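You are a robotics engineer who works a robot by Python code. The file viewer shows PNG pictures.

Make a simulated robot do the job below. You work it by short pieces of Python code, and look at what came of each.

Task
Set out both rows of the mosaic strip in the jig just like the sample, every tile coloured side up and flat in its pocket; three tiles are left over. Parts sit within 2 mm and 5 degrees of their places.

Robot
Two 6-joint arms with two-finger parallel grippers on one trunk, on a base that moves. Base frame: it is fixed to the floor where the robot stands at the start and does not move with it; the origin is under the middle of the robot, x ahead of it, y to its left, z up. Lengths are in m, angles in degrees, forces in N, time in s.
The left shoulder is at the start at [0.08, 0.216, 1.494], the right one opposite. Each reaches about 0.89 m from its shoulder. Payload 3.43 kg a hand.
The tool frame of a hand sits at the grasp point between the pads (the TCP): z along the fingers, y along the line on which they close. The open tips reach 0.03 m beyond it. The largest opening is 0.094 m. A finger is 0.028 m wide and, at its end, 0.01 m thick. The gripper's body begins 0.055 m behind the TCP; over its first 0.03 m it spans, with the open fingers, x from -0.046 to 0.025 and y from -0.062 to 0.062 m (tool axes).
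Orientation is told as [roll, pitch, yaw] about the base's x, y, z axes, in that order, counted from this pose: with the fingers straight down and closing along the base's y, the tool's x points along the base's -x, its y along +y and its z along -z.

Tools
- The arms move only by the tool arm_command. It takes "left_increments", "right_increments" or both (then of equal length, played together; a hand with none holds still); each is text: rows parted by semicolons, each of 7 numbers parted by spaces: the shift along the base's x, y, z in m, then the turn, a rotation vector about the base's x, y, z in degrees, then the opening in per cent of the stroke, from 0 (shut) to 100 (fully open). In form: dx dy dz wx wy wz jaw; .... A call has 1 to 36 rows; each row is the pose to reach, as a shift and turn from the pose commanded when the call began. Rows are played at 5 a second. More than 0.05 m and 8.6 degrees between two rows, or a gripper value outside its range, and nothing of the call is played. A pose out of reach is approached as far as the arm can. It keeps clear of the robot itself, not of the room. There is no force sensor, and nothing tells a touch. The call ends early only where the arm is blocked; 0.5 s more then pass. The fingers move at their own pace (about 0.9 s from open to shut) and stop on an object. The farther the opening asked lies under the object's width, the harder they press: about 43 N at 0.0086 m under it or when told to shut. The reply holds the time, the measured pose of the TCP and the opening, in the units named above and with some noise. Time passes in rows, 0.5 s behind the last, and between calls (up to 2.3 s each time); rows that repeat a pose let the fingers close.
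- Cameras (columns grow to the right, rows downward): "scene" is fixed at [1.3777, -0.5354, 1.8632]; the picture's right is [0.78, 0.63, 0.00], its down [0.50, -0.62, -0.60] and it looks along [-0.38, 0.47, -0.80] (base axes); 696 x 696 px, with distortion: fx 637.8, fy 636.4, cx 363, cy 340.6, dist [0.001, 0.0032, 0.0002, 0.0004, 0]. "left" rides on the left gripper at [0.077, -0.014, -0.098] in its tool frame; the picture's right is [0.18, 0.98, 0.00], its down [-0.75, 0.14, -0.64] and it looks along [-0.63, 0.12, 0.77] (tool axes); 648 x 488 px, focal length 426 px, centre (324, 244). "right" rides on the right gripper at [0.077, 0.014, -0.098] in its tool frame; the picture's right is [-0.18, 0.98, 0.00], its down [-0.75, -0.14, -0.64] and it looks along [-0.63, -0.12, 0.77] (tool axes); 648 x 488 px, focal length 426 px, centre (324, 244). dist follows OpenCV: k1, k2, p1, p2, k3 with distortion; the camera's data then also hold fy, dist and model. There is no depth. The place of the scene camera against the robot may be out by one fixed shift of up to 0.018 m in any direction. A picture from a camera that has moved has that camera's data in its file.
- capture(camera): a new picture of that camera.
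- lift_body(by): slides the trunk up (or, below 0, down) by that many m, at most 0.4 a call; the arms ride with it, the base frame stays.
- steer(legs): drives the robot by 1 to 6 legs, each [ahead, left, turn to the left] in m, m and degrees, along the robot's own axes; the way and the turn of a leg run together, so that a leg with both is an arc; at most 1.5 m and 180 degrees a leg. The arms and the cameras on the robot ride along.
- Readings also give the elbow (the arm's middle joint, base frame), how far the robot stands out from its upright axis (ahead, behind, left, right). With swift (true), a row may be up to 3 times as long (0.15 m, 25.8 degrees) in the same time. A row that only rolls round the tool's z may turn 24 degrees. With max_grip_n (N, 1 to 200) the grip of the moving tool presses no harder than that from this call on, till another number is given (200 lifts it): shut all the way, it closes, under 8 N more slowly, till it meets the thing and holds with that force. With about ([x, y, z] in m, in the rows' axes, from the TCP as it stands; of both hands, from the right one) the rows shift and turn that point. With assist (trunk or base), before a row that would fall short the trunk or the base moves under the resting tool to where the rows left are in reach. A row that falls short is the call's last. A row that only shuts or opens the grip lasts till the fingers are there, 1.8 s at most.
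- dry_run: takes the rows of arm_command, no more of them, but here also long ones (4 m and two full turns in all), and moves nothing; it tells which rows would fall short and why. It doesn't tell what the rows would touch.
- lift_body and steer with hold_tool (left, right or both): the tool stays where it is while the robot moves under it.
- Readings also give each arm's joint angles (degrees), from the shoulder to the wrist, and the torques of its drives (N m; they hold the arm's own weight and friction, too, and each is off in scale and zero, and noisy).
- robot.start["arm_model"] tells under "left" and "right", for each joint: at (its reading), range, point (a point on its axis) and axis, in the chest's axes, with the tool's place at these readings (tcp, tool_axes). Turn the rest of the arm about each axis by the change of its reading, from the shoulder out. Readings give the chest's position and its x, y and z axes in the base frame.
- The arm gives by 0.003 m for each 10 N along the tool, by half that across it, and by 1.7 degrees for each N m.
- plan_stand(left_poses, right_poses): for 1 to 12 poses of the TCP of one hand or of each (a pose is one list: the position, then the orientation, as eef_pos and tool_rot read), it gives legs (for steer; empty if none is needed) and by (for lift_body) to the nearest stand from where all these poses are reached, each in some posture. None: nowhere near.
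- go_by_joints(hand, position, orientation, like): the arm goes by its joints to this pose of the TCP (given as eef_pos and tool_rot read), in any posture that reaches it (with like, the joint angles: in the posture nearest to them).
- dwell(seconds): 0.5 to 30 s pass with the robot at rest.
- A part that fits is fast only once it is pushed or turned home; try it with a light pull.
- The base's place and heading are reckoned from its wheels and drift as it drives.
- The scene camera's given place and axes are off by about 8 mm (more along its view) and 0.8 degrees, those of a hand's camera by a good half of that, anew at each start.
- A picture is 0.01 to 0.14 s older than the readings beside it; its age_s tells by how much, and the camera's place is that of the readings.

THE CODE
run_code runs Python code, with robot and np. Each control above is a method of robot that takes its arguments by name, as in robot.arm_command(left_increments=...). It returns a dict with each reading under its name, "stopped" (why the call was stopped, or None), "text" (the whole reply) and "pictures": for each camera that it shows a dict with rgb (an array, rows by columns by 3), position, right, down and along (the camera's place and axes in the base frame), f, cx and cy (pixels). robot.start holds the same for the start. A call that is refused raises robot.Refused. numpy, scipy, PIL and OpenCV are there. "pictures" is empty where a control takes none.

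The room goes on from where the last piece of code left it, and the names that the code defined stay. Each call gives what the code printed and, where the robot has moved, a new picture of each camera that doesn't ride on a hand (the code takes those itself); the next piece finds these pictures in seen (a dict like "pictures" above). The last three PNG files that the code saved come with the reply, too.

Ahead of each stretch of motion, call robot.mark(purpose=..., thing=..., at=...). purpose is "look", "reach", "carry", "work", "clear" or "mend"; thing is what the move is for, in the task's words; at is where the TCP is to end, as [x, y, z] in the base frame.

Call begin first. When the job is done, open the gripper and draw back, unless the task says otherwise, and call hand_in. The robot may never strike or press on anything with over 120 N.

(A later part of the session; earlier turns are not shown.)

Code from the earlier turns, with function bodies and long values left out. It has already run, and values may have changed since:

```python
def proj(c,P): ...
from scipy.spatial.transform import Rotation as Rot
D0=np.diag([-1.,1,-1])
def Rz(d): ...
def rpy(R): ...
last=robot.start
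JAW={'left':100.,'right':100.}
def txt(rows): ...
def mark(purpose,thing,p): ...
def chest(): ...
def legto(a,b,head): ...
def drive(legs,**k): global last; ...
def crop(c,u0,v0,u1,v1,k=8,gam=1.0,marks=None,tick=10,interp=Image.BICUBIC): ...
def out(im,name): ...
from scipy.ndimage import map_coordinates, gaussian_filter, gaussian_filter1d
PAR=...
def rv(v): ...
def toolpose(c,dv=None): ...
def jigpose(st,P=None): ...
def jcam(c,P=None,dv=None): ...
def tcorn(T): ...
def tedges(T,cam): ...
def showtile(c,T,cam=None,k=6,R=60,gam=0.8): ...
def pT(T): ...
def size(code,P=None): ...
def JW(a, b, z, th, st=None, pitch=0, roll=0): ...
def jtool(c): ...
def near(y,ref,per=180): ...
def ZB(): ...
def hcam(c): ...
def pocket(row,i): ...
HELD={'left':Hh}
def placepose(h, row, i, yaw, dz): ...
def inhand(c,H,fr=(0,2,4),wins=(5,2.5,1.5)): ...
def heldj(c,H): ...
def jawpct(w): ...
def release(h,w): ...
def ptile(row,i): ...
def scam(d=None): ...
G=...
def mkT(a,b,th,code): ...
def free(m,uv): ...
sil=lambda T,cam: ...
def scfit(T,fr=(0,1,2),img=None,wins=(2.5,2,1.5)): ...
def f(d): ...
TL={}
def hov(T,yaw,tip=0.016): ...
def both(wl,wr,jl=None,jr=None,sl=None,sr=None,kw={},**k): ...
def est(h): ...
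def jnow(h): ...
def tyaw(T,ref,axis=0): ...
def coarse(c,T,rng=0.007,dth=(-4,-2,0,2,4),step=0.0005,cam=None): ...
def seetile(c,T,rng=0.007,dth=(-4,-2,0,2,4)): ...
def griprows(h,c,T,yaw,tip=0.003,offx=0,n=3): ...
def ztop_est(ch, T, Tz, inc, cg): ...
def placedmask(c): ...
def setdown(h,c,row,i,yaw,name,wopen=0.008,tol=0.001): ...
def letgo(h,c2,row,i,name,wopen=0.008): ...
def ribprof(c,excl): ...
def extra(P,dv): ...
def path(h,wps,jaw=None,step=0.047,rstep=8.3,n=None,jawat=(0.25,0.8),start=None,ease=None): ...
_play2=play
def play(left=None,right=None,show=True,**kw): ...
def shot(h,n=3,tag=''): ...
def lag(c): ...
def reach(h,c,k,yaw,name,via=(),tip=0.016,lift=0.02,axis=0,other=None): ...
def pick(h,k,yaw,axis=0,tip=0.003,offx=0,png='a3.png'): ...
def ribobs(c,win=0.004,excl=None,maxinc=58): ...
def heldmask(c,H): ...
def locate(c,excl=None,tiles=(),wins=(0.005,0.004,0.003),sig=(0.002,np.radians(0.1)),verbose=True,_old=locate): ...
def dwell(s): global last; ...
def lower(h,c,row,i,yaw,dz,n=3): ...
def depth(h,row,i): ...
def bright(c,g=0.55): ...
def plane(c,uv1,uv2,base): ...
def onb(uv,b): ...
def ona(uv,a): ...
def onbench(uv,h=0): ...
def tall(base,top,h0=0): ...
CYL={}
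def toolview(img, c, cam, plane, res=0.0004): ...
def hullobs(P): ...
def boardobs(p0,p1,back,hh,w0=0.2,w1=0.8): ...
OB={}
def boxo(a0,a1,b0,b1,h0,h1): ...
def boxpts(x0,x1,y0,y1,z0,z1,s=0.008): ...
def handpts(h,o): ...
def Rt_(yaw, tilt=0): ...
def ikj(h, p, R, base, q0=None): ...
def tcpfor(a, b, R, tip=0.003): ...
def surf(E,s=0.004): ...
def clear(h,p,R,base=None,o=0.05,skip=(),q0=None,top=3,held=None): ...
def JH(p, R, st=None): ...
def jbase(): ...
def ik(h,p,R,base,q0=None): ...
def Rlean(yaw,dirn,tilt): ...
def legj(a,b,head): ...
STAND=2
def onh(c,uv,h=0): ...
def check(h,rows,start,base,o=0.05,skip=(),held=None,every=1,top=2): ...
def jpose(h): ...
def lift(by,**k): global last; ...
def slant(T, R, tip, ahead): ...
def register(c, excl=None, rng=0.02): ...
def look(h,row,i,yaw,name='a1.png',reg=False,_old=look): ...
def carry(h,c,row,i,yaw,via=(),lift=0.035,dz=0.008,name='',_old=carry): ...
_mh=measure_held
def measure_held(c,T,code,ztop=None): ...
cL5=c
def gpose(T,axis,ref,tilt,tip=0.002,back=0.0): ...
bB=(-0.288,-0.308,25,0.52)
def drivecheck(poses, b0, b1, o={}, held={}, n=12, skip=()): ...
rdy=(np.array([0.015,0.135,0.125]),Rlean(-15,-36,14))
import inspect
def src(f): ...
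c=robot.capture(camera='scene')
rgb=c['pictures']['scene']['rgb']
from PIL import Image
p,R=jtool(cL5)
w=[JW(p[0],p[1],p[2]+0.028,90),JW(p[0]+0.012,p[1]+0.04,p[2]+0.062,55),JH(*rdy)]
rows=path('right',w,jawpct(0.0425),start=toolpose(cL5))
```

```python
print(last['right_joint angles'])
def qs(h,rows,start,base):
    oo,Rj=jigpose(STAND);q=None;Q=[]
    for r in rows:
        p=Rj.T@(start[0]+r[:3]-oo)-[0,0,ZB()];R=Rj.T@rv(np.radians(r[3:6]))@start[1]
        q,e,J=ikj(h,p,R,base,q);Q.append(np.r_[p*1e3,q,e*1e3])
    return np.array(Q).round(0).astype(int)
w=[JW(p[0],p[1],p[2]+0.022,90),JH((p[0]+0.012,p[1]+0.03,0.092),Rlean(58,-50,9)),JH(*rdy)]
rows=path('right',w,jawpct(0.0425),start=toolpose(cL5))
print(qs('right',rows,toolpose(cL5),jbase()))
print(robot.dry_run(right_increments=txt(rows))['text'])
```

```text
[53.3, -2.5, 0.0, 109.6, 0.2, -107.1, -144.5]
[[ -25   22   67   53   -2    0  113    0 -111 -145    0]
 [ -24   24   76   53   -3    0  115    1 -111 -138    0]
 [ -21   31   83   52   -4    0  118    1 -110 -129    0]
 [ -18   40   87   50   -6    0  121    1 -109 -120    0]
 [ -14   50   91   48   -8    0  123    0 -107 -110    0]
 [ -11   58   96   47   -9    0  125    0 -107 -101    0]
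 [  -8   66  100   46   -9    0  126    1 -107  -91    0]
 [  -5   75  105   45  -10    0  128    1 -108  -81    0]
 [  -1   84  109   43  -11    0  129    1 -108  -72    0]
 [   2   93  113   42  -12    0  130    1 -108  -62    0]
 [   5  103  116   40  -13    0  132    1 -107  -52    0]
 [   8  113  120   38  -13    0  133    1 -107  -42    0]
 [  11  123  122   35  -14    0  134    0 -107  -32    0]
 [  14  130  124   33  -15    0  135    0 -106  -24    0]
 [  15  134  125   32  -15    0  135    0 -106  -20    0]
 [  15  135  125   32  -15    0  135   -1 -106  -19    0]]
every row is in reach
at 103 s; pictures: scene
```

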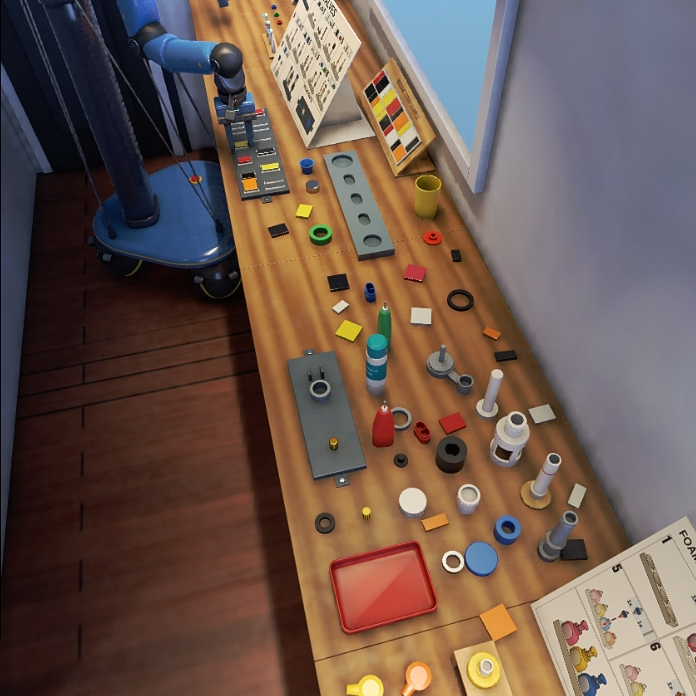

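```python
check('right',rows,toolpose(cL5),jbase(),0.04)
mark('clear','yellow tile',JH(*rdy)[0])
play(right=rows)
drivecheck({h:jpose(h) for h in('left','right')},jbase(),bB)
print(jbase(),legj(*bB[:3]),last['stands out'])
```

```text
right worst (123, 'board1', 'fingers') (124, 'wedge1', 'fingers') row 14 of 16 [0.015 0.134 0.125] | max ik err 0.0 | end (123, 'board1', 'fingers') [  32.  -15.    0.  135.   -1. -106.  -19.]
right 16 rows ab [0.4826 0.1456 0.9429] rpy [ -5.23 -12.97  38.  ] open 0.0446 read-cam [ 0.0002 -0.0015  0.001 ] chest z 1.3755 t 107.1
left ((124, 'post3', 'fingers'), np.float64(0.09), array([-0.005,  0.665,  0.089]), array([-0.308,  0.439]), np.float64(0.0)) end (211, 'bluefun', 'fingers') [-0.106  0.022  0.089] max base a -0.288
right ((56, 'bluecap', 'fingers'), np.float64(1.0), array([ 0.156, -0.507,  0.124]), array([-0.288, -0.308]), np.float64(0.0)) end (56, 'bluecap', 'fingers') [ 0.156 -0.507  0.124] max base a -0.288
(np.float64(-0.2920495361572544), np.float64(0.5127338516572204), np.float64(-1.7450834587078674), np.float64(0.5555705839548908)) [-0.1634785908839529, -0.8122015635183756, 26.74508345870787] [0.353, 0.397, 0.354, 0.413]
at 107 s; pictures: scene
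```

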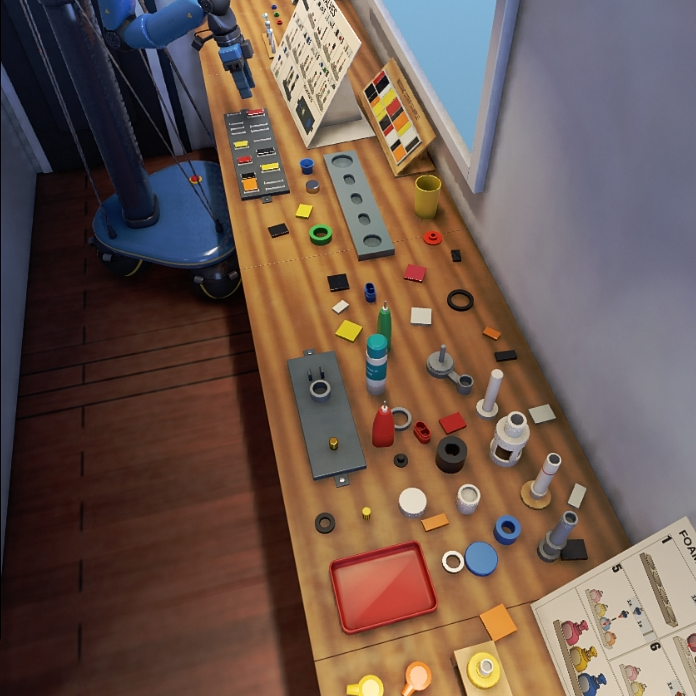

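```python
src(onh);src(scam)
o,Rj=jigpose(STAND);print(o,ZB())
cam=scam()
for uv in[(37,173),(0,600),(18,410),(110,232),(140,268),(215,297)]:
    d=cam['along']+cam['right']*(uv[0]-363)/637.8+cam['down']*(uv[1]-340.6)/636.4
    hz=-(o[2]+ZB())+ZB();t=(hz-cam['position'][2])/d[2];print(uv,(cam['position']+t*d).round(3))
```

```text
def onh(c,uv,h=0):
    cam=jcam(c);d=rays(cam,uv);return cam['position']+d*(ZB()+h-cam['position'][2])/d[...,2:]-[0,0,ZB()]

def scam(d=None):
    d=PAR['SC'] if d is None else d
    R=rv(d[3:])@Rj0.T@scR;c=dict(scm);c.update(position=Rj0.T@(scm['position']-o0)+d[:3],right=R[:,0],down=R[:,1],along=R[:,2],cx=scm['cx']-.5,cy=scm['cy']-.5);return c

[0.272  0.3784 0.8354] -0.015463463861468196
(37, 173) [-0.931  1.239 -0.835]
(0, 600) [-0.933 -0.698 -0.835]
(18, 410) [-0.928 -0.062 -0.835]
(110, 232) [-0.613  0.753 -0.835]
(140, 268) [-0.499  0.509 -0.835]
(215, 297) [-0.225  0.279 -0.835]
at 107 s; pictures: none, as the robot has not moved
```

```python
mark('reach','black tile',JH((0.156,-0.507,0.124),rdy[1])[0])
drive([legj(*bB[:3])])
PAR['J3']=PAR['J2'].copy();STAND=3
print(jbase())
cl=shot('left');cr=shot('right')
Image.fromarray(np.hstack([cl['rgb'],cr['rgb']])).save('a1.png')
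```

```text
stopped None base [0.3375, -0.03, 77.4] chest ab [ 0.1828 -0.2863  1.3755] 77.51469233201236 t 112.7
(np.float64(-0.28024050456072913), np.float64(-0.2994231442568288), np.float64(25.063853340131445), np.float64(0.5552089755761789))
at 113 s; pictures: scene, a1.png
```

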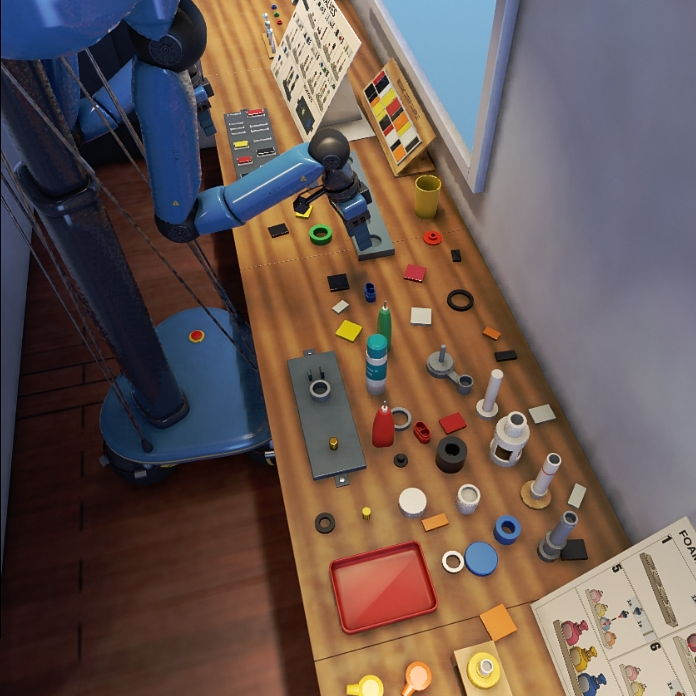

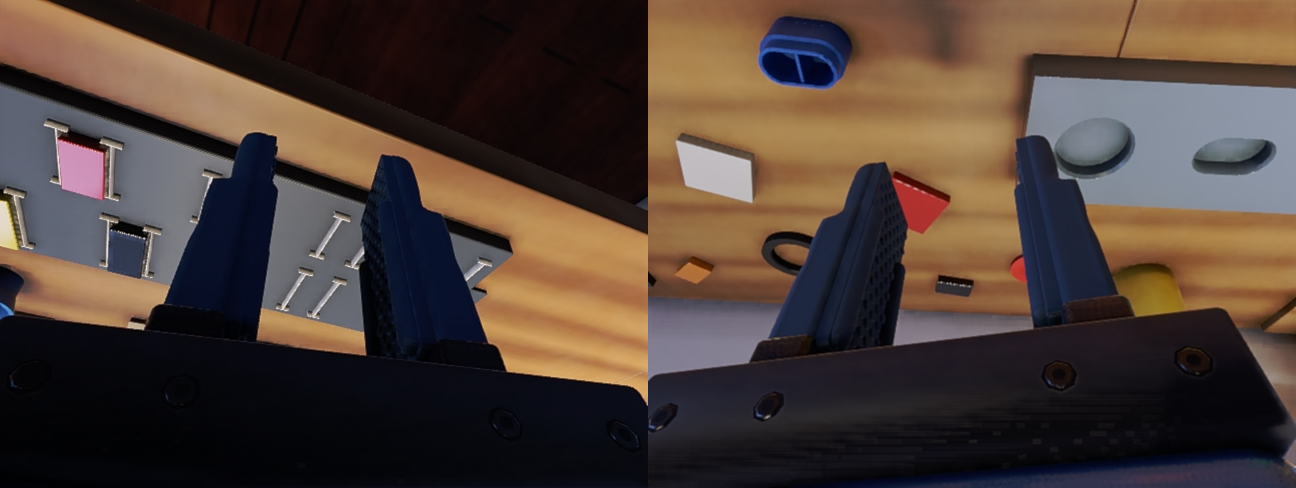

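```python
register(cl,placedmask(cl),rng=0.025)
print(jbase())
locate(cl,placedmask(cl))
mk=[o[4] for o in cl['rib']]
a=crop(cl,0,0,648,400,2,0.8,marks=mk,tick=0)
cam=jcam(cr);mk=[]
for k in(13,14,15,16):
    T=TL[k];mk+=[proj(cam,tcorn(T)[lv][[i,j]]) for lv,i,j,_ in tedges(T,cam)]
b=crop(cr,0,0,648,400,2,0.8,marks=mk,tick=0)
out(np.vstack([a,b]),'a1.png')
```

```text
register (np.float64(2708.900955675518), -0.75, array([ 0.0055, -0.017 ,  0.    ]), np.float64(1450.0838031405062))
stand 3 [470.4  -8.4 835.4  -0.5   0.9 -24. ]
(np.float64(-0.28133050779447655), np.float64(-0.2849200279460847), np.float64(25.790720322335275), np.float64(0.5552089755761789))
locate 58 n 18 22 rms 0.26 dv [-0.05  0.09 -0.69  0.11  0.2  -0.41] sd [0.14 0.12 0.13] tool [-104.15   45.71   73.08] [-0.04 -9.98 12.29]
at 113 s; pictures: a1.png
```

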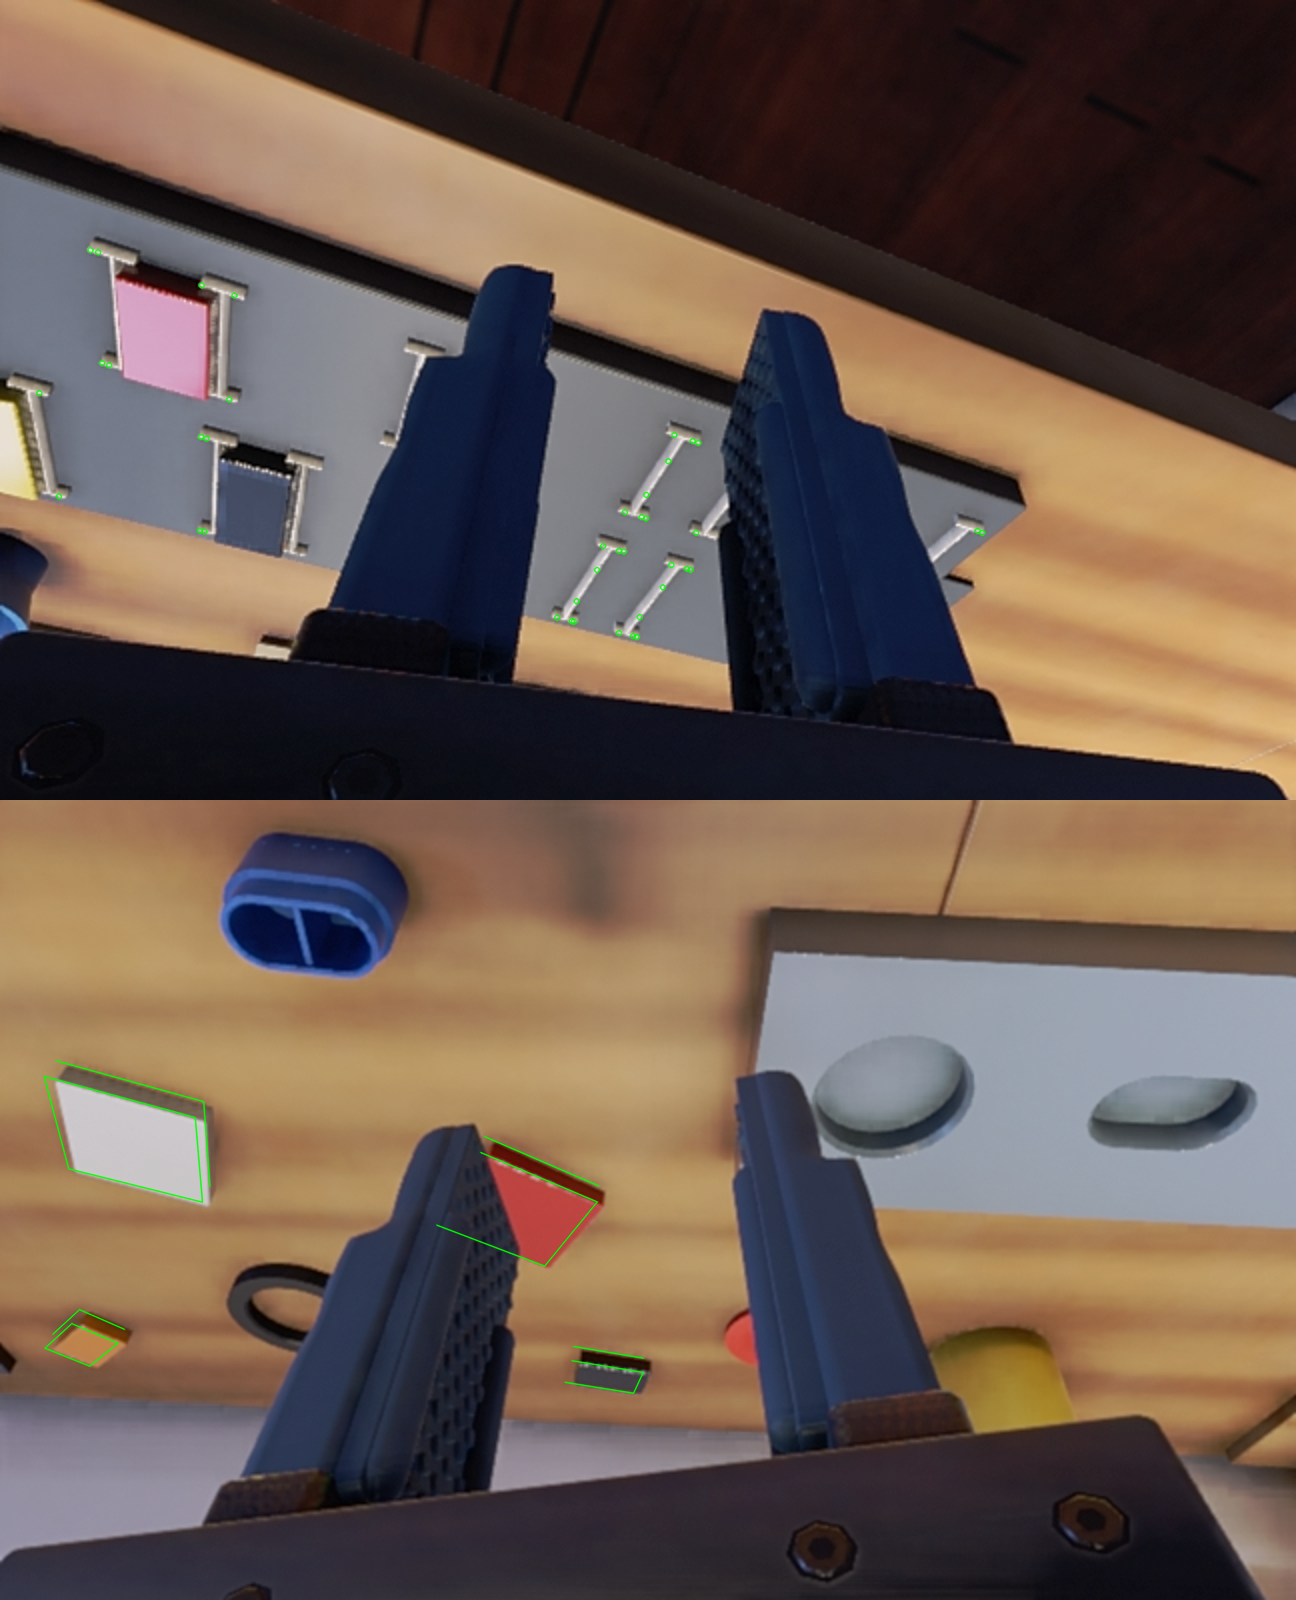

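```python
jb=jbase()
picks={15:(0,-12,.006),16:(0,43,.006),17:(1,-6,.009),14:(1,-19,0),13:(0,61,0),5:(1,9,0),4:(1,64,0),7:(1,-2,0),9:(1,48,0)}
for H in(0.52,0.50,0.535):
    base=(*jb[:3],H);print('chest',H)
    for k,(ax,ref,back) in picks.items():
        T=TL[k];o=T[4+ax]+0.011;s=''
        for tip in(0.003,0.016):
            p,R,y=gpose(T,ax,ref,0,tip,back);res,q,e=clear('right',p,R,base,o,top=2);s+=f' | {res} {q} {e}'
        print(k,round(y),s)
    for row,i,yaw in(('L',2,90),('L',3,90),('U',10,0),('U',9,90),('U',5,90),('L',6,90),('L',4,90)):
        q_=pocket(row,i);res,q,e=clear('right',(*q_,0.056),Rt_(yaw),base,0.04,top=1);print(row,i,res,q,e)
print(last['left_joint angles'],last['right_joint angles'])
```

```text
chest 0.52
15 -12  | [(12, 'jamb', 'forearm'), (13, 'sill', 'body')] [  31.   24.    0.   78.   -0. -103.    7.] 0.0 | [(8, 'jamb', 'body'), (8, 'sill', 'body')] [  31.   24.    0.   80.   -0. -105.    7.] 0.0
16 43  | [(14, 'wall', 'body'), (54, 'green', 'elbow')] [ 55.  38.   0.  55.  -0. -93. -72.] 0.0 | [(14, 'wall', 'body'), (57, 'green', 'elbow')] [ 55.  38.   0.  58.  -0. -96. -72.] 0.0
17 -6  | [(16, 'wall', 'box'), (55, 'pin', 'cam')] [ 60.  46.   0.  40.  -0. -86. -28.] 0.0 | [(16, 'wall', 'box'), (60, 'whitepost', 'body')] [ 60.  45.   0.  44.  -0. -89. -28.] 0.0
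14 -19  | [(43, 'green', 'body'), (61, 'pinbase', 'fingers')] [  54.   12.    0.   97.   -0. -108.   -9.] 0.0 | [(43, 'green', 'body'), (64, 'pinbase', 'fingers')] [  54.   12.    0.   98.   -0. -111.   -9.] 0.0
13 61  | [(70, 'bluecap', 'fingers'), (87, 'jamb', 'body')] [  37.    9.    0.  100.   -0. -109.  -72.] 0.0 | [(70, 'bluecap', 'fingers'), (87, 'jamb', 'body')] [  37.   10.    0.  102.   -0. -112.  -72.] 0.0
5 9  | [(129, 'bench', 'arm'), (171, 'bluefun', 'body')] [ -20.  -26.    0.  134.    0. -107.   37.] 0.0 | [(132, 'bench', 'arm'), (173, 'bluefun', 'fingers')] [ -20.  -26.    0.  136.    0. -110.   37.] 0.0
4 64  | [(109, 'bench', 'arm'), (111, 'bluefun', 'box')] [ -17.  -12.    0.  123.    0. -111.  -21.] 0.0 | [(111, 'bench', 'arm'), (119, 'bluefun', 'box')] [ -17.  -11.    0.  125.    0. -114.  -21.] 0.0
7 -2  | [(34, 'bluecap', 'fingers'), (114, 'bench', 'arm')] [  41.  -18.    0.  128.   -0. -110.  -13.] 0.0 | [(34, 'bluecap', 'fingers'), (117, 'bench', 'arm')] [  41.  -17.    0.  130.   -0. -113.  -13.] 0.0
9 48  | [(18, 'green', 'body'), (61, 'bluecap', 'box')] [  68.   -8.    0.  119.   -0. -111.  -90.] 0.0 | [(18, 'green', 'body'), (71, 'bluecap', 'box')] [  68.   -7.    0.  121.   -0. -114.  -90.] 0.0
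L 2 [(123, 'board1', 'fingers')] [-55.  36.   0.  62.   0. -99.  -9.] 0.0
L 3 [(124, 'wedge1', 'fingers')] [ -55.   32.    0.   70.    0. -102.   -9.] 0.0
U 10 [(62, 'bluefun', 'fingers')] [ -37.   -3.    0.  118.    0. -115.   63.] 0.0016
U 9 [(43, 'bluefun', 'fingers')] [ -40.    2.    0.  113.    0. -115.  -25.] 0.0
U 5 [(80, 'board1', 'fingers')] [ -46.   21.    0.   87.    0. -108.  -18.] 0.0
L 6 [(124, 'bluefun', 'fingers')] [ -53.   16.    0.   96.    0. -111.  -12.] 0.0
L 4 [(126, 'wedge1', 'fingers')] [ -54.   26.    0.   80.    0. -106.  -10.] 0.0
chest 0.5
15 -12  | [(12, 'jamb', 'forearm'), (13, 'sill', 'body')] [  31.   25.    0.   81.   -0. -106.    7.] 0.0 | [(8, 'jamb', 'body'), (8, 'sill', 'body')] [  31.   25.    0.   83.   -0. -108.    7.] 0.0
16 43  | [(14, 'wall', 'body'), (44, 'green', 'elbow')] [ 55.  38.   0.  59.  -0. -97. -72.] 0.0 | [(14, 'wall', 'body'), (47, 'green', 'elbow')] [ 55.  38.   0.  61.  -0. -99. -72.] 0.0
17 -6  | [(16, 'wall', 'box'), (45, 'green', 'elbow')] [ 60.  45.   0.  46.  -0. -91. -28.] 0.0 | [(16, 'wall', 'box'), (48, 'green', 'elbow')] [ 60.  45.   0.  49.  -0. -93. -28.] 0.0
14 -19  | [(43, 'green', 'body'), (61, 'pinbase', 'fingers')] [  54.   13.    0.   99.   -0. -112.   -9.] 0.0 | [(43, 'green', 'body'), (64, 'pinbase', 'fingers')] [  54.   13.    0.  101.   -0. -114.   -9.] 0.0
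13 61  | [(70, 'bluecap', 'fingers'), (87, 'jamb', 'body')] [  37.   10.    0.  103.   -0. -113.  -72.] 0.0 | [(70, 'bluecap', 'fingers'), (87, 'jamb', 'body')] [  37.   10.    0.  104.   -0. -115.  -72.] 0.0
5 9  | [(114, 'bench', 'arm'), (171, 'bluefun', 'body')] [ -20.  -26.    0.  137.    0. -111.   37.] 0.0 | [(117, 'bench', 'arm'), (173, 'bluefun', 'fingers')] [ -20.  -25.    0.  139.    0. -114.   37.] 0.0
4 64  | [(92, 'bench', 'arm'), (111, 'bluefun', 'box')] [ -17.  -11.    0.  126.    0. -115.  -21.] 0.0 | [(93, 'bench', 'arm'), (119, 'bluefun', 'box')] [ -17.  -11.    0.  128.    0. -115.  -21.] 0.0065
7 -2  | [(34, 'bluecap', 'fingers'), (99, 'bench', 'arm')] [  41.  -17.    0.  131.   -0. -114.  -13.] 0.0 | [(34, 'bluecap', 'fingers'), (102, 'bench', 'arm')] [  41.  -17.    0.  133.   -0. -115.  -13.] 0.0038
9 48  | [(18, 'green', 'body'), (61, 'bluecap', 'box')] [  68.   -7.    0.  122.   -0. -115.  -90.] 0.0002 | [(18, 'green', 'body'), (71, 'bluecap', 'box')] [  68.   -7.    0.  124.   -0. -115.  -90.] 0.0073
L 2 [(123, 'board1', 'fingers')] [ -55.   37.    0.   65.    0. -102.   -9.] 0.0
L 3 [(124, 'wedge1', 'fingers')] [ -55.   32.    0.   73.    0. -105.   -9.] 0.0
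U 10 [(62, 'bluefun', 'fingers')] [ -37.   -3.    0.  122.    0. -115.   63.] 0.0126
U 9 [(43, 'bluefun', 'fingers')] [ -40.    1.    0.  116.    0. -115.  -25.] 0.0112
U 5 [(80, 'board1', 'fingers')] [ -46.   22.    0.   90.    0. -112.  -18.] 0.0
L 6 [(108, 'bench', 'arm')] [ -53.   16.    0.   98.    0. -114.  -12.] 0.0
L 4 [(126, 'wedge1', 'fingers')] [ -54.   27.    0.   82.    0. -109.  -10.] 0.0
chest 0.535
15 -12  | [(12, 'jamb', 'forearm'), (13, 'sill', 'body')] [  31.   24.    0.   76.   -0. -100.    7.] 0.0 | [(8, 'jamb', 'body'), (8, 'sill', 'body')] [  31.   24.    0.   78.   -0. -102.    7.] 0.0
16 43  | [(14, 'wall', 'body'), (58, 'pin', 'cam')] [ 55.  38.   0.  52.  -0. -90. -72.] 0.0 | [(14, 'wall', 'body'), (65, 'green', 'elbow')] [ 55.  38.   0.  55.  -0. -93. -72.] 0.0
17 -6  | [(16, 'wall', 'box'), (55, 'pin', 'cam')] [ 60.  47.   0.  35.  -0. -83. -28.] 0.0 | [(16, 'wall', 'box'), (60, 'whitepost', 'body')] [ 60.  46.   0.  40.  -0. -86. -28.] 0.0
14 -19  | [(43, 'green', 'body'), (61, 'pinbase', 'fingers')] [  54.   11.    0.   94.   -0. -106.   -9.] 0.0 | [(43, 'green', 'body'), (64, 'pinbase', 'fingers')] [  54.   12.    0.   96.   -0. -108.   -9.] 0.0
13 61  | [(70, 'bluecap', 'fingers'), (87, 'jamb', 'body')] [  37.    9.    0.   98.   -0. -107.  -72.] 0.0 | [(70, 'bluecap', 'fingers'), (87, 'jamb', 'body')] [  37.    9.    0.  100.   -0. -109.  -72.] 0.0
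5 9  | [(140, 'bench', 'arm'), (171, 'bluefun', 'body')] [ -20.  -27.    0.  131.    0. -104.   37.] 0.0 | [(143, 'bench', 'arm'), (173, 'bluefun', 'fingers')] [ -20.  -26.    0.  133.    0. -107.   37.] 0.0
4 64  | [(111, 'bluefun', 'box'), (120, 'bench', 'arm')] [ -17.  -12.    0.  121.    0. -108.  -21.] 0.0 | [(119, 'bluefun', 'box'), (124, 'bench', 'arm')] [ -17.  -12.    0.  123.    0. -111.  -21.] 0.0
7 -2  | [(34, 'bluecap', 'fingers'), (124, 'bench', 'arm')] [  41.  -18.    0.  125.   -0. -107.  -13.] 0.0 | [(34, 'bluecap', 'fingers'), (128, 'bench', 'arm')] [  41.  -18.    0.  127.   -0. -110.  -13.] 0.0
9 48  | [(18, 'green', 'body'), (61, 'bluecap', 'box')] [  68.   -8.    0.  117.   -0. -109.  -90.] 0.0 | [(18, 'green', 'body'), (71, 'bluecap', 'box')] [  68.   -8.    0.  119.   -0. -111.  -90.] 0.0
L 2 [(123, 'board1', 'fingers')] [-55.  36.   0.  60.   0. -96.  -9.] 0.0
L 3 [(124, 'wedge1', 'fingers')] [-55.  32.   0.  67.   0. -99.  -9.] 0.0
U 10 [(62, 'bluefun', 'fingers')] [ -37.   -3.    0.  116.    0. -113.   63.] 0.0
U 9 [(43, 'bluefun', 'fingers')] [ -40.    1.    0.  111.    0. -112.  -25.] 0.0
U 5 [(80, 'board1', 'fingers')] [ -46.   21.    0.   85.    0. -106.  -18.] 0.0
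L 6 [(124, 'bluefun', 'fingers')] [ -53.   15.    0.   94.    0. -109.  -12.] 0.0
L 4 [(126, 'wedge1', 'fingers')] [ -54.   26.    0.   77.    0. -103.  -10.] 0.0
[4.4, -24.9, 0.0, 136.0, 3.1, -101.6, -16.9] [32.3, -15.5, 0.0, 135.3, -0.6, -106.0, -19.3]
at 113 s; pictures: none, as the robot has not moved
```

```python
def dry(h,pose):
    p0,R0=est(h);r=np.r_[pose[0]-p0,Rot.from_matrix(pose[1]@R0.T).as_rotvec(degrees=True),JAW[h]]
    return robot.dry_run(**{h+'_increments':txt(r[None])})['text']
for k in(16,17):
    ax,ref,back=picks[k];p,R,y=gpose(TL[k],ax,ref,0,0.003,back);print(k,clear('right',p,R,jbase(),0.04,top=2),dry('right',JH(p,R)))
print('L2',dry('right',JW(*pocket('L',2),0.03,90)))
# wall line
g=cr['rgb'].astype(float);w=g[...,0]-g[...,2]
for u in(10,40,80,110,260,290,330,360):
    col=gaussian_filter(w[:,u-3:u+4].mean(1),1);d=np.diff(col);v=285+np.argmin(d[285:335])+.5;print(u,v,onh(cr,np.array([u,v])).round(4))
for k in(14,16,15,13):
    try:
        T,Tz,o=seetile(cr,TL[k],0.008);print(k,((T-TL[k])[:2]*1e3).round(1),np.degrees(T[2]-TL[k][2]).round(1))
    except Exception as e: print(k,e)
```

```text
16 ([(14, 'wall', 'body'), (58, 'pin', 'cam')], array([ 55.,  39.,   0.,  47.,  -0., -86., -72.]), np.float64(0.0)) every row is in reach
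17 ([(16, 'wall', 'box'), (55, 'pin', 'cam')], array([ 60.,  50.,   0.,  26.,  -0., -76., -28.]), np.float64(0.0)) every row is in reach
L2 every row is in reach
10 296.5 [ 0.4491 -0.7887  0.    ]
40 298.5 [ 0.4499 -0.7587  0.    ]
80 300.5 [ 0.4496 -0.718   0.    ]
110 301.5 [ 0.4482 -0.6871  0.    ]
260 309.5 [ 0.4479 -0.536   0.    ]
290 310.5 [ 0.4466 -0.5059  0.    ]
330 312.5 [ 0.4462 -0.4659  0.    ]
360 314.5 [ 0.447  -0.4358  0.    ]
tile a 260.7 b -640.4 th -19.71 zto rms 0.14 14 | z free: dz 1.17 0.13 | size [41.7  41.72] 0.13 | tool [ 165.  -479.1  107.6] [ -5.3 -13.   13.1]
14 [1.7 1.9] -1.1
tile a 386.2 b -718.8 th -47.31 zto rms 0.25 13 | z free: dz 3.45 0.15 | size [32.6  18.78] 0.04 | tool [ 165.  -479.1  107.6] [ -5.3 -13.   13.1]
16 [1.1 3.2] -0.2
tile a 389.5 b -490.0 th 81.19 ztop rms 0.28 16 | z free: dz -0.22 0.28 | size [31.45 17.95] 0.07 | tool [ 165.  -479.1  107.6] [ -5.3 -13.   13.1]
15 [1.4 3.1] 3.2
tile a 284.5 b -519.9 th -30.15 zto rms 0.05 7 | z free: dz -0.0 0.05 | size [41.43 41.43] 0.05 | tool [ 165.  -479.1  107.6] [ -5.3 -13.   13.1]
13 [1.8 1.7] -1.2
at 113 s; pictures: scene
```

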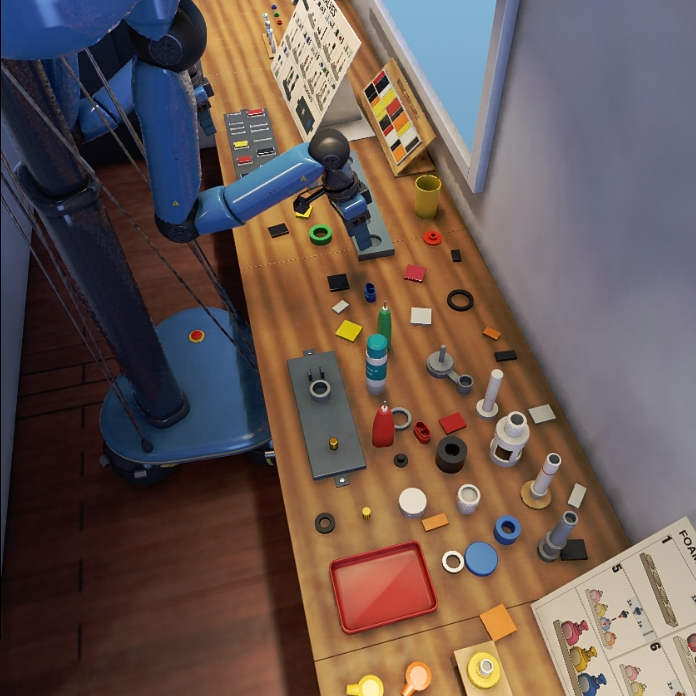

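```python
for k in(13,14,15,16): TL[k][:2]+=[0.0015,0.0025]
for k in(17,): TL[k][:2]+=[0.0015,0.003]
TL[15][2]=np.radians(80)
def fwd(y): return np.array([np.cos(np.radians(y)),np.sin(np.radians(y))])
def hovb(T,yaw,back,tip=0.016):
    q=T[:2]-fwd(yaw)*back;return JW(q[0],q[1],ZB()+0.03+tip,yaw)
y=tyaw(TL[15],-10,0);T=TL[15]
wr=[JH((0.30,-0.482,0.075),Rt_(-5,4)),hovb(T,y,0.02)]
pl,Rl=jpose('left')
wl=[JH((-0.14,0.14,0.092),Rz(21)@Rl),JH((-0.21,0.22,0.092),Rz(42)@Rl)]
L=path('left',wl);Rr=path('right',wr,jawpct(0.0425));n=max(len(L),len(Rr));L=path('left',wl,n=n);Rr=path('right',wr,jawpct(0.0425),n=n)
check('left',L,est('left'),jbase(),0.035);check('right',Rr,est('right'),jbase(),0.045)
print(len(L),len(Rr))
p,R,_=gpose(T,0,y,0,0.003,0.008)
mark('reach','black tile',JH(p,R)[0])
play(L,Rr)
c=shot('right');T,Tz,o=seetile(c,TL[15])
out(np.hstack([crop(c,0,0,648,400,1,0.8,tick=0)[:400],showtile(c,T,R=50,k=4,gam=.7)[:400]]),'a1.png')
```

```text
left worst (220, 'wedge1', 'fingers') (221, 'board1', 'fingers') row 0 of 8 [-0.108  0.062  0.09 ] | max ik err 0.0 | end (234, 'bench', 'arm') [  48.  -13.    0.  128.    3. -105.  -18.]
right worst (19, 'jamb', 'forearm') (21, 'sill', 'body') row 7 of 8 [ 0.37  -0.487  0.046] | max ik err 0.0 | end (19, 'jamb', 'forearm') [  31.   22.    0.   78.   -0. -100.    5.]
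8 8
Traceback (most recent call last):
  File "code84", line 16, in <module>
    play(L,Rr)
    ~~~~^^^^^^
  File "code42", line 25, in play
    r=_play2(left,right,show,**kw)
  File "code11", line 10, in play
    if 'every row is in reach' not in d['text'] or 'fall short' in d['text']: raise RuntimeError('dry run: '+d['text'])
                                                                              ^^^^^^^^^^^^^^^^^^^^^^^^^^^^^^^^^^^^^^^^^
RuntimeError: dry run: left hand would fall short: row 4, 5, 6, 7, 8 (row 4: the arm would meet the robot's body; short by 0.017 m and 4.0 degrees; another posture of the arm reaches the last pose; with assist the robot looks for a place from which the rows are in reach)
at 113 s; pictures: scene
```

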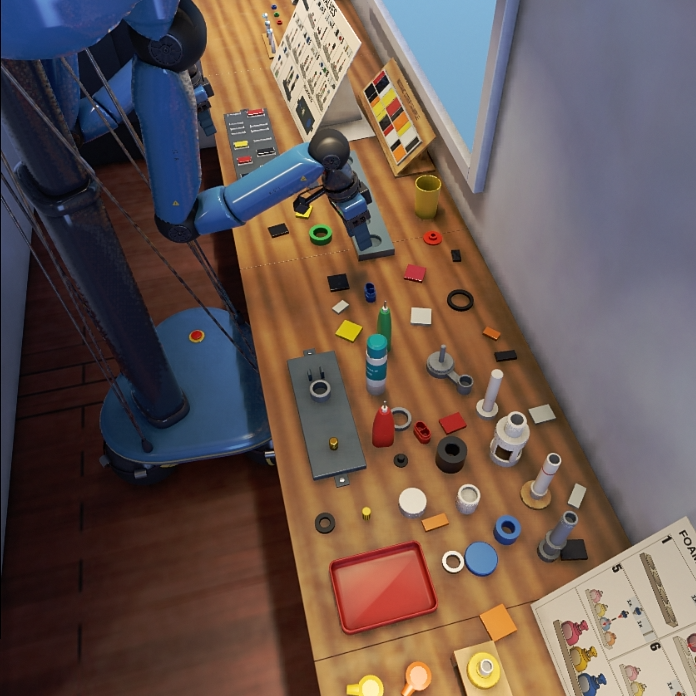

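```python
wl=[JH((-0.115,0.16,0.092),Rz(17)@Rl),JH((-0.19,0.27,0.092),Rz(38)@Rl)]
L=path('left',wl);Rr=path('right',wr,jawpct(0.0425));n=max(len(L),len(Rr));L=path('left',wl,n=n);Rr=path('right',wr,jawpct(0.0425),n=n)
print(qs('left',L,est('left'),jbase()))
check('left',L,est('left'),jbase(),0.035)
mark('reach','black tile',JH(p,R)[0])
play(L,Rr)
c=shot('right');T,Tz,o=seetile(c,TL[15])
out(np.hstack([crop(c,0,0,648,400,1,0.8,tick=0)[:400],showtile(c,T,R=50,k=4,gam=.7)[:400]]),'a1.png')
```

```text
[[-102   68   90    9  -23    0  135    3 -103  -18    0]
 [-101  108   91   16  -18    0  132    4 -104  -20    0]
 [-110  151   92   24  -14    0  129    4 -105  -21    0]
 [-132  188   92   32  -12    0  127    4 -106  -21    0]
 [-157  225   92   39   -9    0  124    4 -106  -22    0]
 [-177  254   92   44   -6    0  121    4 -106  -22    0]
 [-188  267   92   47   -5    0  120    4 -106  -21    0]
 [-190  270   92   47   -4    0  120    4 -106  -21    0]]
left worst (211, 'wedge1', 'fingers') (212, 'board1', 'fingers') row 1 of 8 [-0.101  0.108  0.091] | max ik err 0.0 | end (222, 'bench', 'arm') [  47.   -4.    0.  120.    4. -106.  -21.]
left 8 rows ab [0.2851 0.2658 0.9115] rpy [ -0.18  -9.75 102.04] open 0.0318 read-cam [-0.0004 -0.0013  0.0007] chest z 1.3758 t 114.7
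right 8 rows ab [ 0.8277 -0.505   0.8654] rpy [ 0.07 -0.16 42.01] open 0.0421 read-cam [ 0.0009 -0.0012  0.0027] chest z 1.3758 t 114.7
tile a 392.0 b -490.0 th 79.99 ztop rms 0.4 12 | z free: dz 1.86 0.39 | size [31.41 19.27] 0.4 | tool [ 368.9 -488.6   31.5] [ 0.1 -0.2 -9.7]
at 115 s; pictures: scene, a1.png
```

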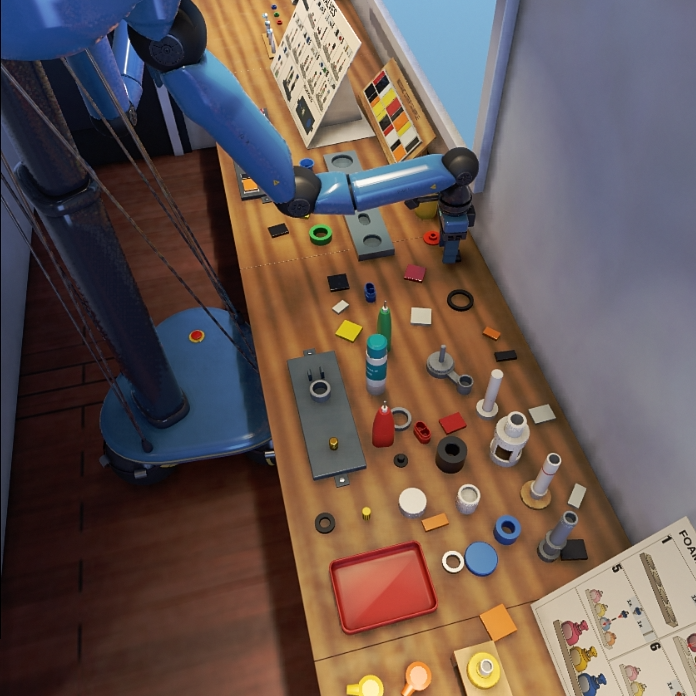

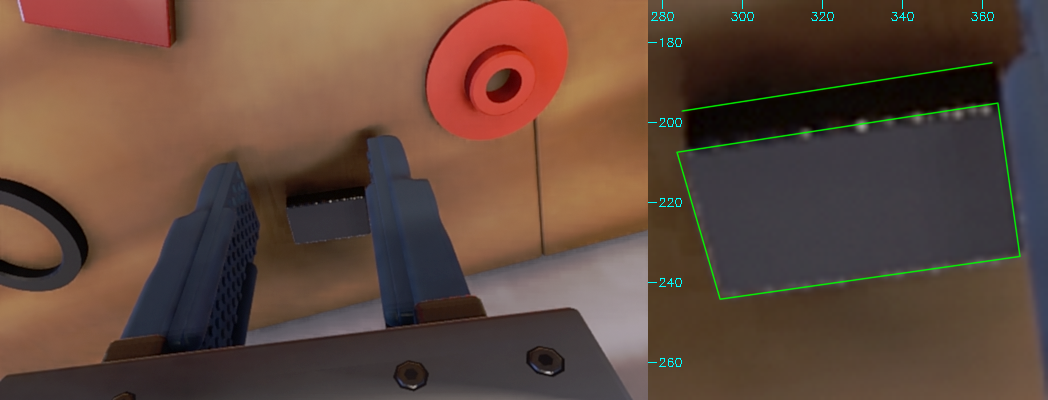

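```python
g=c['rgb'].astype(float);w=g[...,0]-g[...,2]
for u,v0 in((280,322),(330,310),(370,300),(500,268),(600,243)):
    col=gaussian_filter(w[:,u-3:u+4].mean(1),1);d=np.diff(col);v=v0-15+np.argmin(d[v0-15:v0+15])+.5;print(u,v,onh(c,np.array([u,v])).round(4))
TL[15]=T.copy()
for back in(.008,.01):
    p,R,_=gpose(T,0,-10,0,0.003,back);print(clear('right',p,R,jbase(),0.042))
s=robot.capture(camera='scene')['pictures']['scene']['rgb']
Image.fromarray(s[120:290,390:540]).resize((900,1020),Image.LANCZOS).save('a1.png')
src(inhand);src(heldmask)
```

```text
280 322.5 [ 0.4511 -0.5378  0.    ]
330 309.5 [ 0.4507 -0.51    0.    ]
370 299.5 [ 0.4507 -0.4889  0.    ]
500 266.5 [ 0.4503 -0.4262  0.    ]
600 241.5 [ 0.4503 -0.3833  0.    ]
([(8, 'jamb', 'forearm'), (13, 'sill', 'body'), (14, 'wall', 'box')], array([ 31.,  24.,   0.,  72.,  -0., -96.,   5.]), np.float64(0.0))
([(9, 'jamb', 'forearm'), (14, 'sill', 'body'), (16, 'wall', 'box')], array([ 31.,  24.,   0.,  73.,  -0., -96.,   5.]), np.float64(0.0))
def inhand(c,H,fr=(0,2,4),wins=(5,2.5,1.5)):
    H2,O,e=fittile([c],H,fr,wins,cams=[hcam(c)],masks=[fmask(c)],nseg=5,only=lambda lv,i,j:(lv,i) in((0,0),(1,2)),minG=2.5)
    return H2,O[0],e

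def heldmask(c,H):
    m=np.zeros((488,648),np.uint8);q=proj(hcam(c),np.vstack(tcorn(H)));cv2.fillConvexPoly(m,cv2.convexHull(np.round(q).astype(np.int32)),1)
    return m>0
at 115 s; pictures: a1.png
```

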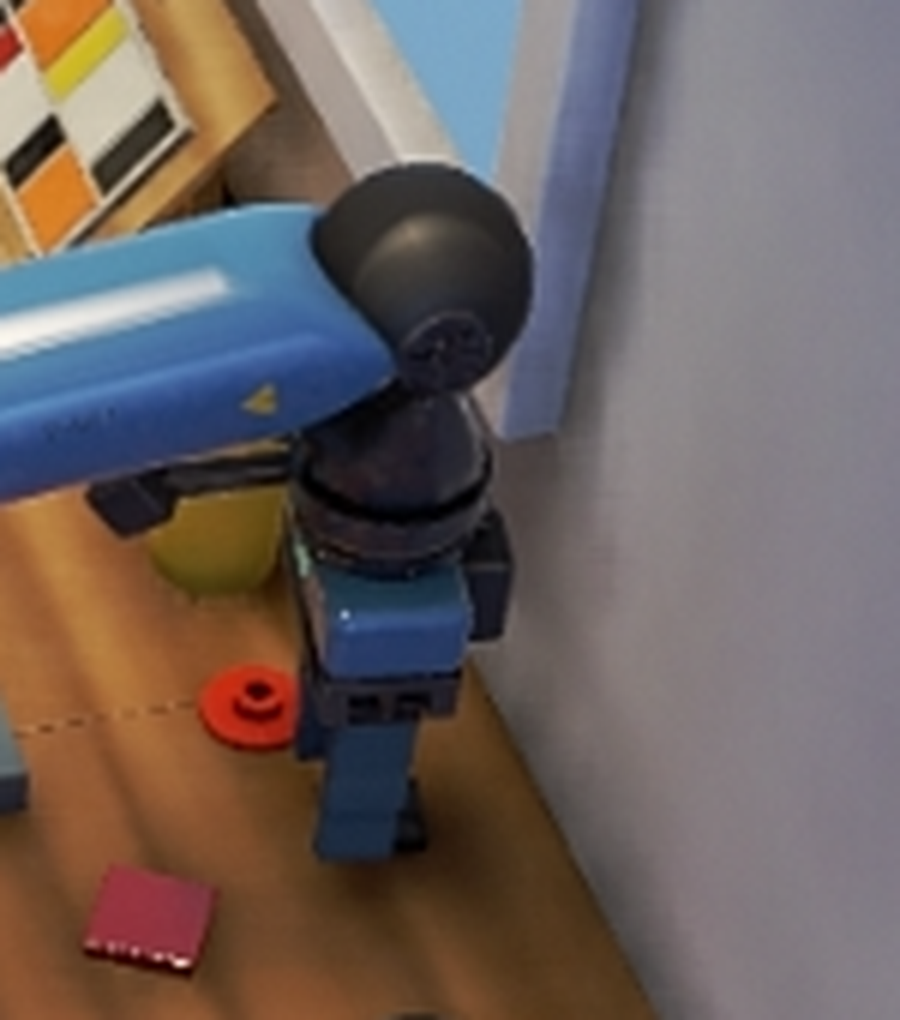

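```python
def mheld(c,T,code,ztop,x0):
    H=np.array([x0,0,0,ztop,size(code[1]),size(code[0]),PAR['TS'][1]])
    Hs=[inhand(c,H+[dx,0,0,0,0,0,0],(0,2),(4,2.5,1.5)) for dx in(-0.003,-0.0015,0,0.0015,0.003)]
    H1,o,e=min(Hs,key=lambda x:x[2]+0.2*(10-len(x[1])));H2,o2,e2=inhand(c,H1,(0,2,4),(1.5,))
    print('held',pT(H1),'rms',round(e,2),len(o),'| free width',round(H2[4]*1e3,2),round(e2,2),'x',round(H2[0]*1e3,2),'th',round(np.degrees(H2[2]),2),'| tip over bottom',round((-0.03-(H1[3]-H1[6]))*1e3,2))
    H1[2]=0.4*H1[2]+0.6*np.radians(0.2 if c['hand']=='right' else 0.0);return H1
def pick2(h,k,yaw,axis=0,tip=0.003,offx=0,far=0.0,png='a3.png',tol=0.008):
    code=G[k][3];c=shot(h);T,Tz,o=seetile(c,TL[k])
    a=showtile(c,T,R=90,k=4,gam=.7);out(a,png)
    p,R=jtool(c)
    if len(o)<9 or np.linalg.norm(T[:2]-fwd(yaw)*far-p[:2])>tol or abs(Tz[3]-T[3])>0.0035: raise RuntimeError('check the tile picture')
    T2=(T+Tz)/2;y=tyaw(T2,yaw,axis);rows=griprows(h,c,T2,y,tip,offx);play(**{h:rows},max_grip_n=15)
    g=shot(h)
    if abs(last[h+'_opening']-T[4+axis])>0.001: raise RuntimeError('opening does not fit')
    HELD[h]=mheld(g,T,code if axis==0 else code[::-1],ztop_est(c,T,Tz,rows[-1,2],g),offx)
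    out(np.hstack([a,showtile(g,HELD[h],hcam(g),R=90,k=4,gam=.7)]),png)
    return g
g=pick2('right',15,-10,0,offx=0.008,far=0.022)
```

```text
tile a 392.0 b -490.0 th 79.94 ztop rms 0.41 12 | z free: dz 1.87 0.39 | size [31.41 19.26] 0.4 | tool [ 368.9 -488.6   31.5] [ 0.1 -0.2 -9.7]
right inc [ 0.0088  0.0117 -0.0121 -0.2171  0.0828 -0.4926 45.2128]
right 4 rows ab [ 0.8429 -0.5039  0.8539] rpy [-0.09  0.   41.35] open 0.0316 read-cam [ 0.0018 -0.0027  0.0012] chest z 1.3758 t 116.9
height estimates [26.69 26.59 24.83]
held a 8.4 b 0.0 th 0.30 ztop -26.03 size 18.98 x 31.44 x 7.36 rms 0.11 10 | free width 18.97 0.11 x 8.36 th 0.3 | tip over bottom 3.4
at 117 s; pictures: scene, a3.png
```

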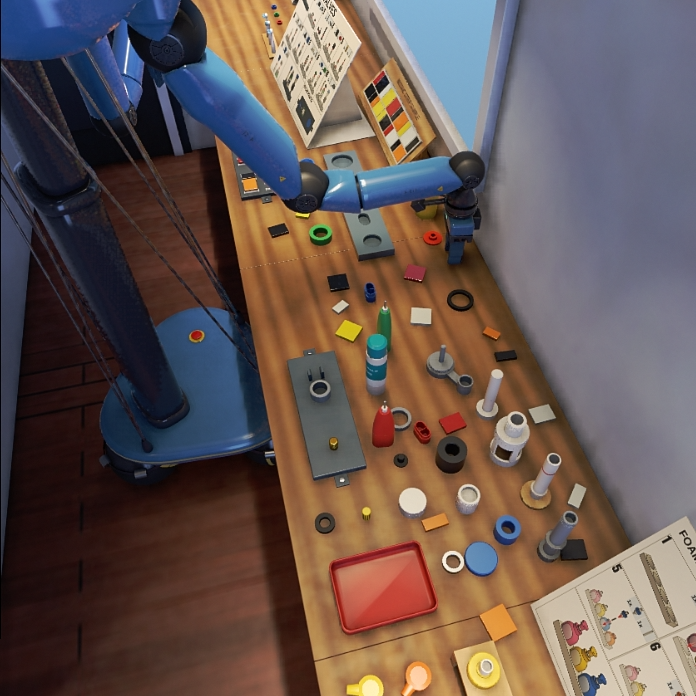

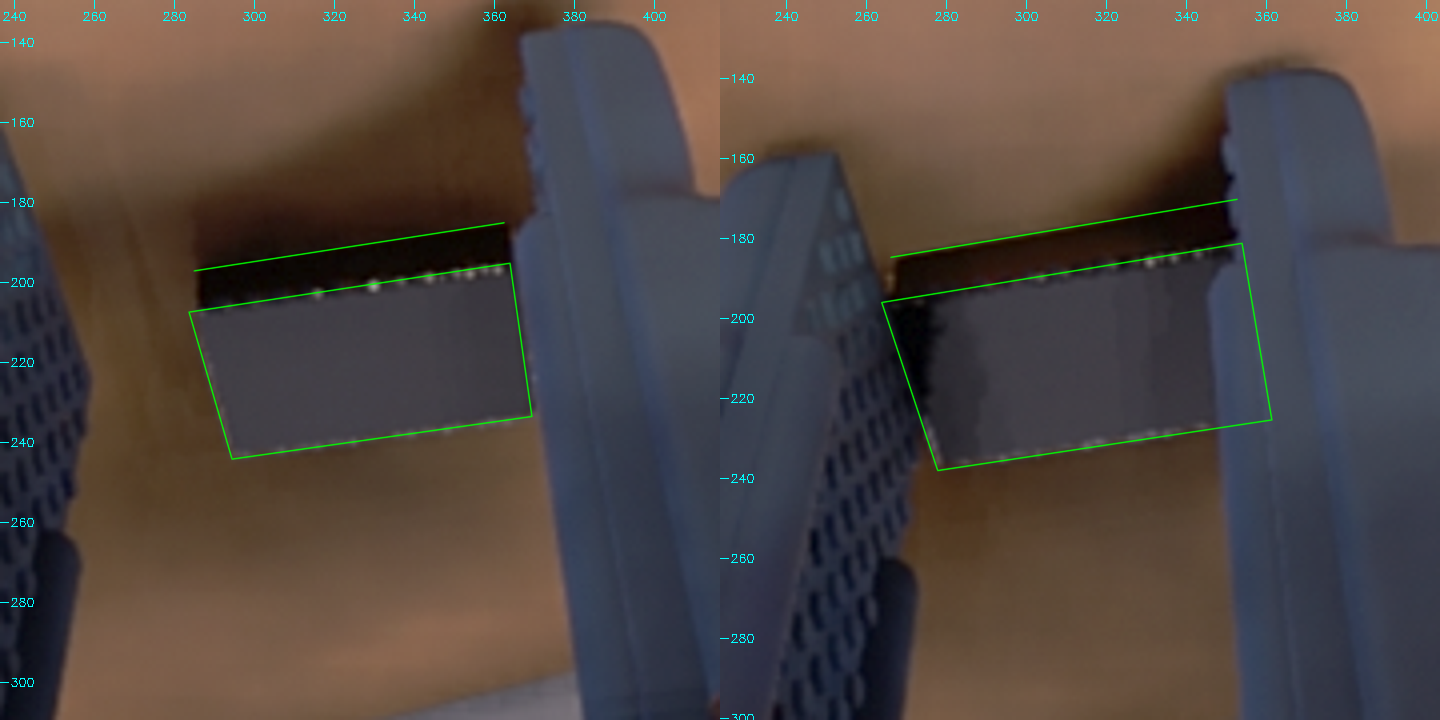

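```python
def heldpts(h):
    P=np.vstack(tcorn(HELD[h]));return P@D0
def carry2(h,c,row,i,yaw,wps,name,dz=0.008,u=None,do=True,other=None):
    q=pocket(row,i);tgt=placepose(h,row,i,yaw,dz);o,Rj=jigpose(STAND);t=Rj.T@(tgt[0]-o)
    pl=Rj.T@(wps[-1][0]-o);u=(t-pl)[:2];u/=np.linalg.norm(u);yl=near(rpy(Rj.T@wps[-1][1])[2],yaw,360)
    w=list(wps)+[JW(t[0]-u[0]*0.03,t[1]-u[1]*0.03,t[2]+0.014,yaw+(yl-yaw)*0.08),tgt]
    rows=path(h,w,start=toolpose(c));m=check(h,rows,toolpose(c),jbase(),HELD[h][5],held=heldpts(h))
    if do:
        mark('carry',name,placepose(h,row,i,yaw,-0.003)[0]);play(**{h:rows})
    return rows
wps=[JH((0.362,-0.483,0.056),Rt_(-9)),JH((0.21,-0.34,0.083),Rt_(25))]
rows=carry2('right',g,'L',2,90,wps,'black tile',do=False)
print(qs('right',rows,toolpose(g),jbase()));print(robot.dry_run(right_increments=txt(rows))['text']);print(list(OB),list(CYL))
```

```text
right worst (19, 'jamb', 'forearm') (22, 'sill', 'body') row 0 of 20 [ 0.37  -0.486  0.05 ] | max ik err 0.0 | end (127, 'wedge1', 'fingers') [-55.  35.   0.  58.   0. -93.  -9.]
[[ 370 -486   50   30   22    0   79    0 -101    5    0]
 [ 346 -472   62   29   18    0   87    0 -105    2    0]
 [ 315 -448   71   26   13    0   95    0 -108   -2    0]
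 [ 282 -418   77   22    8    0  103    0 -111   -5    0]
 [ 249 -385   81   16    4    0  109    0 -113   -6    0]
 [ 219 -351   83   10    1    0  113    0 -114   -7    0]
 [ 193 -318   83    3   -1    0  115    0 -114   -6    0]
 [ 169 -283   83   -4   -2    0  116    0 -114   -4    0]
 [ 147 -246   83  -12   -2    0  116    0 -114   -2    0]
 [ 126 -208   82  -19    0    0  114    0 -114    0    0]
 [ 106 -169   82  -26    2    0  111    0 -113    1    0]
 [  86 -130   81  -32    5    0  107    0 -113    2    0]
 [  68  -90   80  -37    9    0  103    0 -111    2    0]
 [  50  -51   78  -41   13    0   97    0 -110    1    0]
 [  32  -12   76  -45   18    0   90    0 -107   -1    0]
 [  14   26   74  -49   23    0   82    0 -105   -3    0]
 [  -5   63   72  -52   28    0   73    0 -101   -5    0]
 [ -19   89   66  -54   32    0   65    0  -97   -7    0]
 [ -25  101   58  -55   35    0   59    0  -94   -9    0]
 [ -26  104   57  -55   35    0   58    0  -93   -9    0]]
every row is in reach
['board1', 'wedge1', 'board2', 'wedge2', 'wall', 'sill', 'jamb', 'sample', 'board3', 'wedge3'] ['post1', 'cup', 'green', 'glue', 'redbottle', 'pin', 'whitepost', 'valve', 'ringpost', 'greytube', 'blackcyl', 'bluecyl', 'whitecyl', 'bluefun', 'post2', 'post3', 'valvebody', 'ringbase', 'postbase', 'tubebase', 'pinbase', 'pinside', 'ybottle', 'bluecap', 'ring2', 'pin2', 'bluehandle']
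at 117 s; pictures: scene
```

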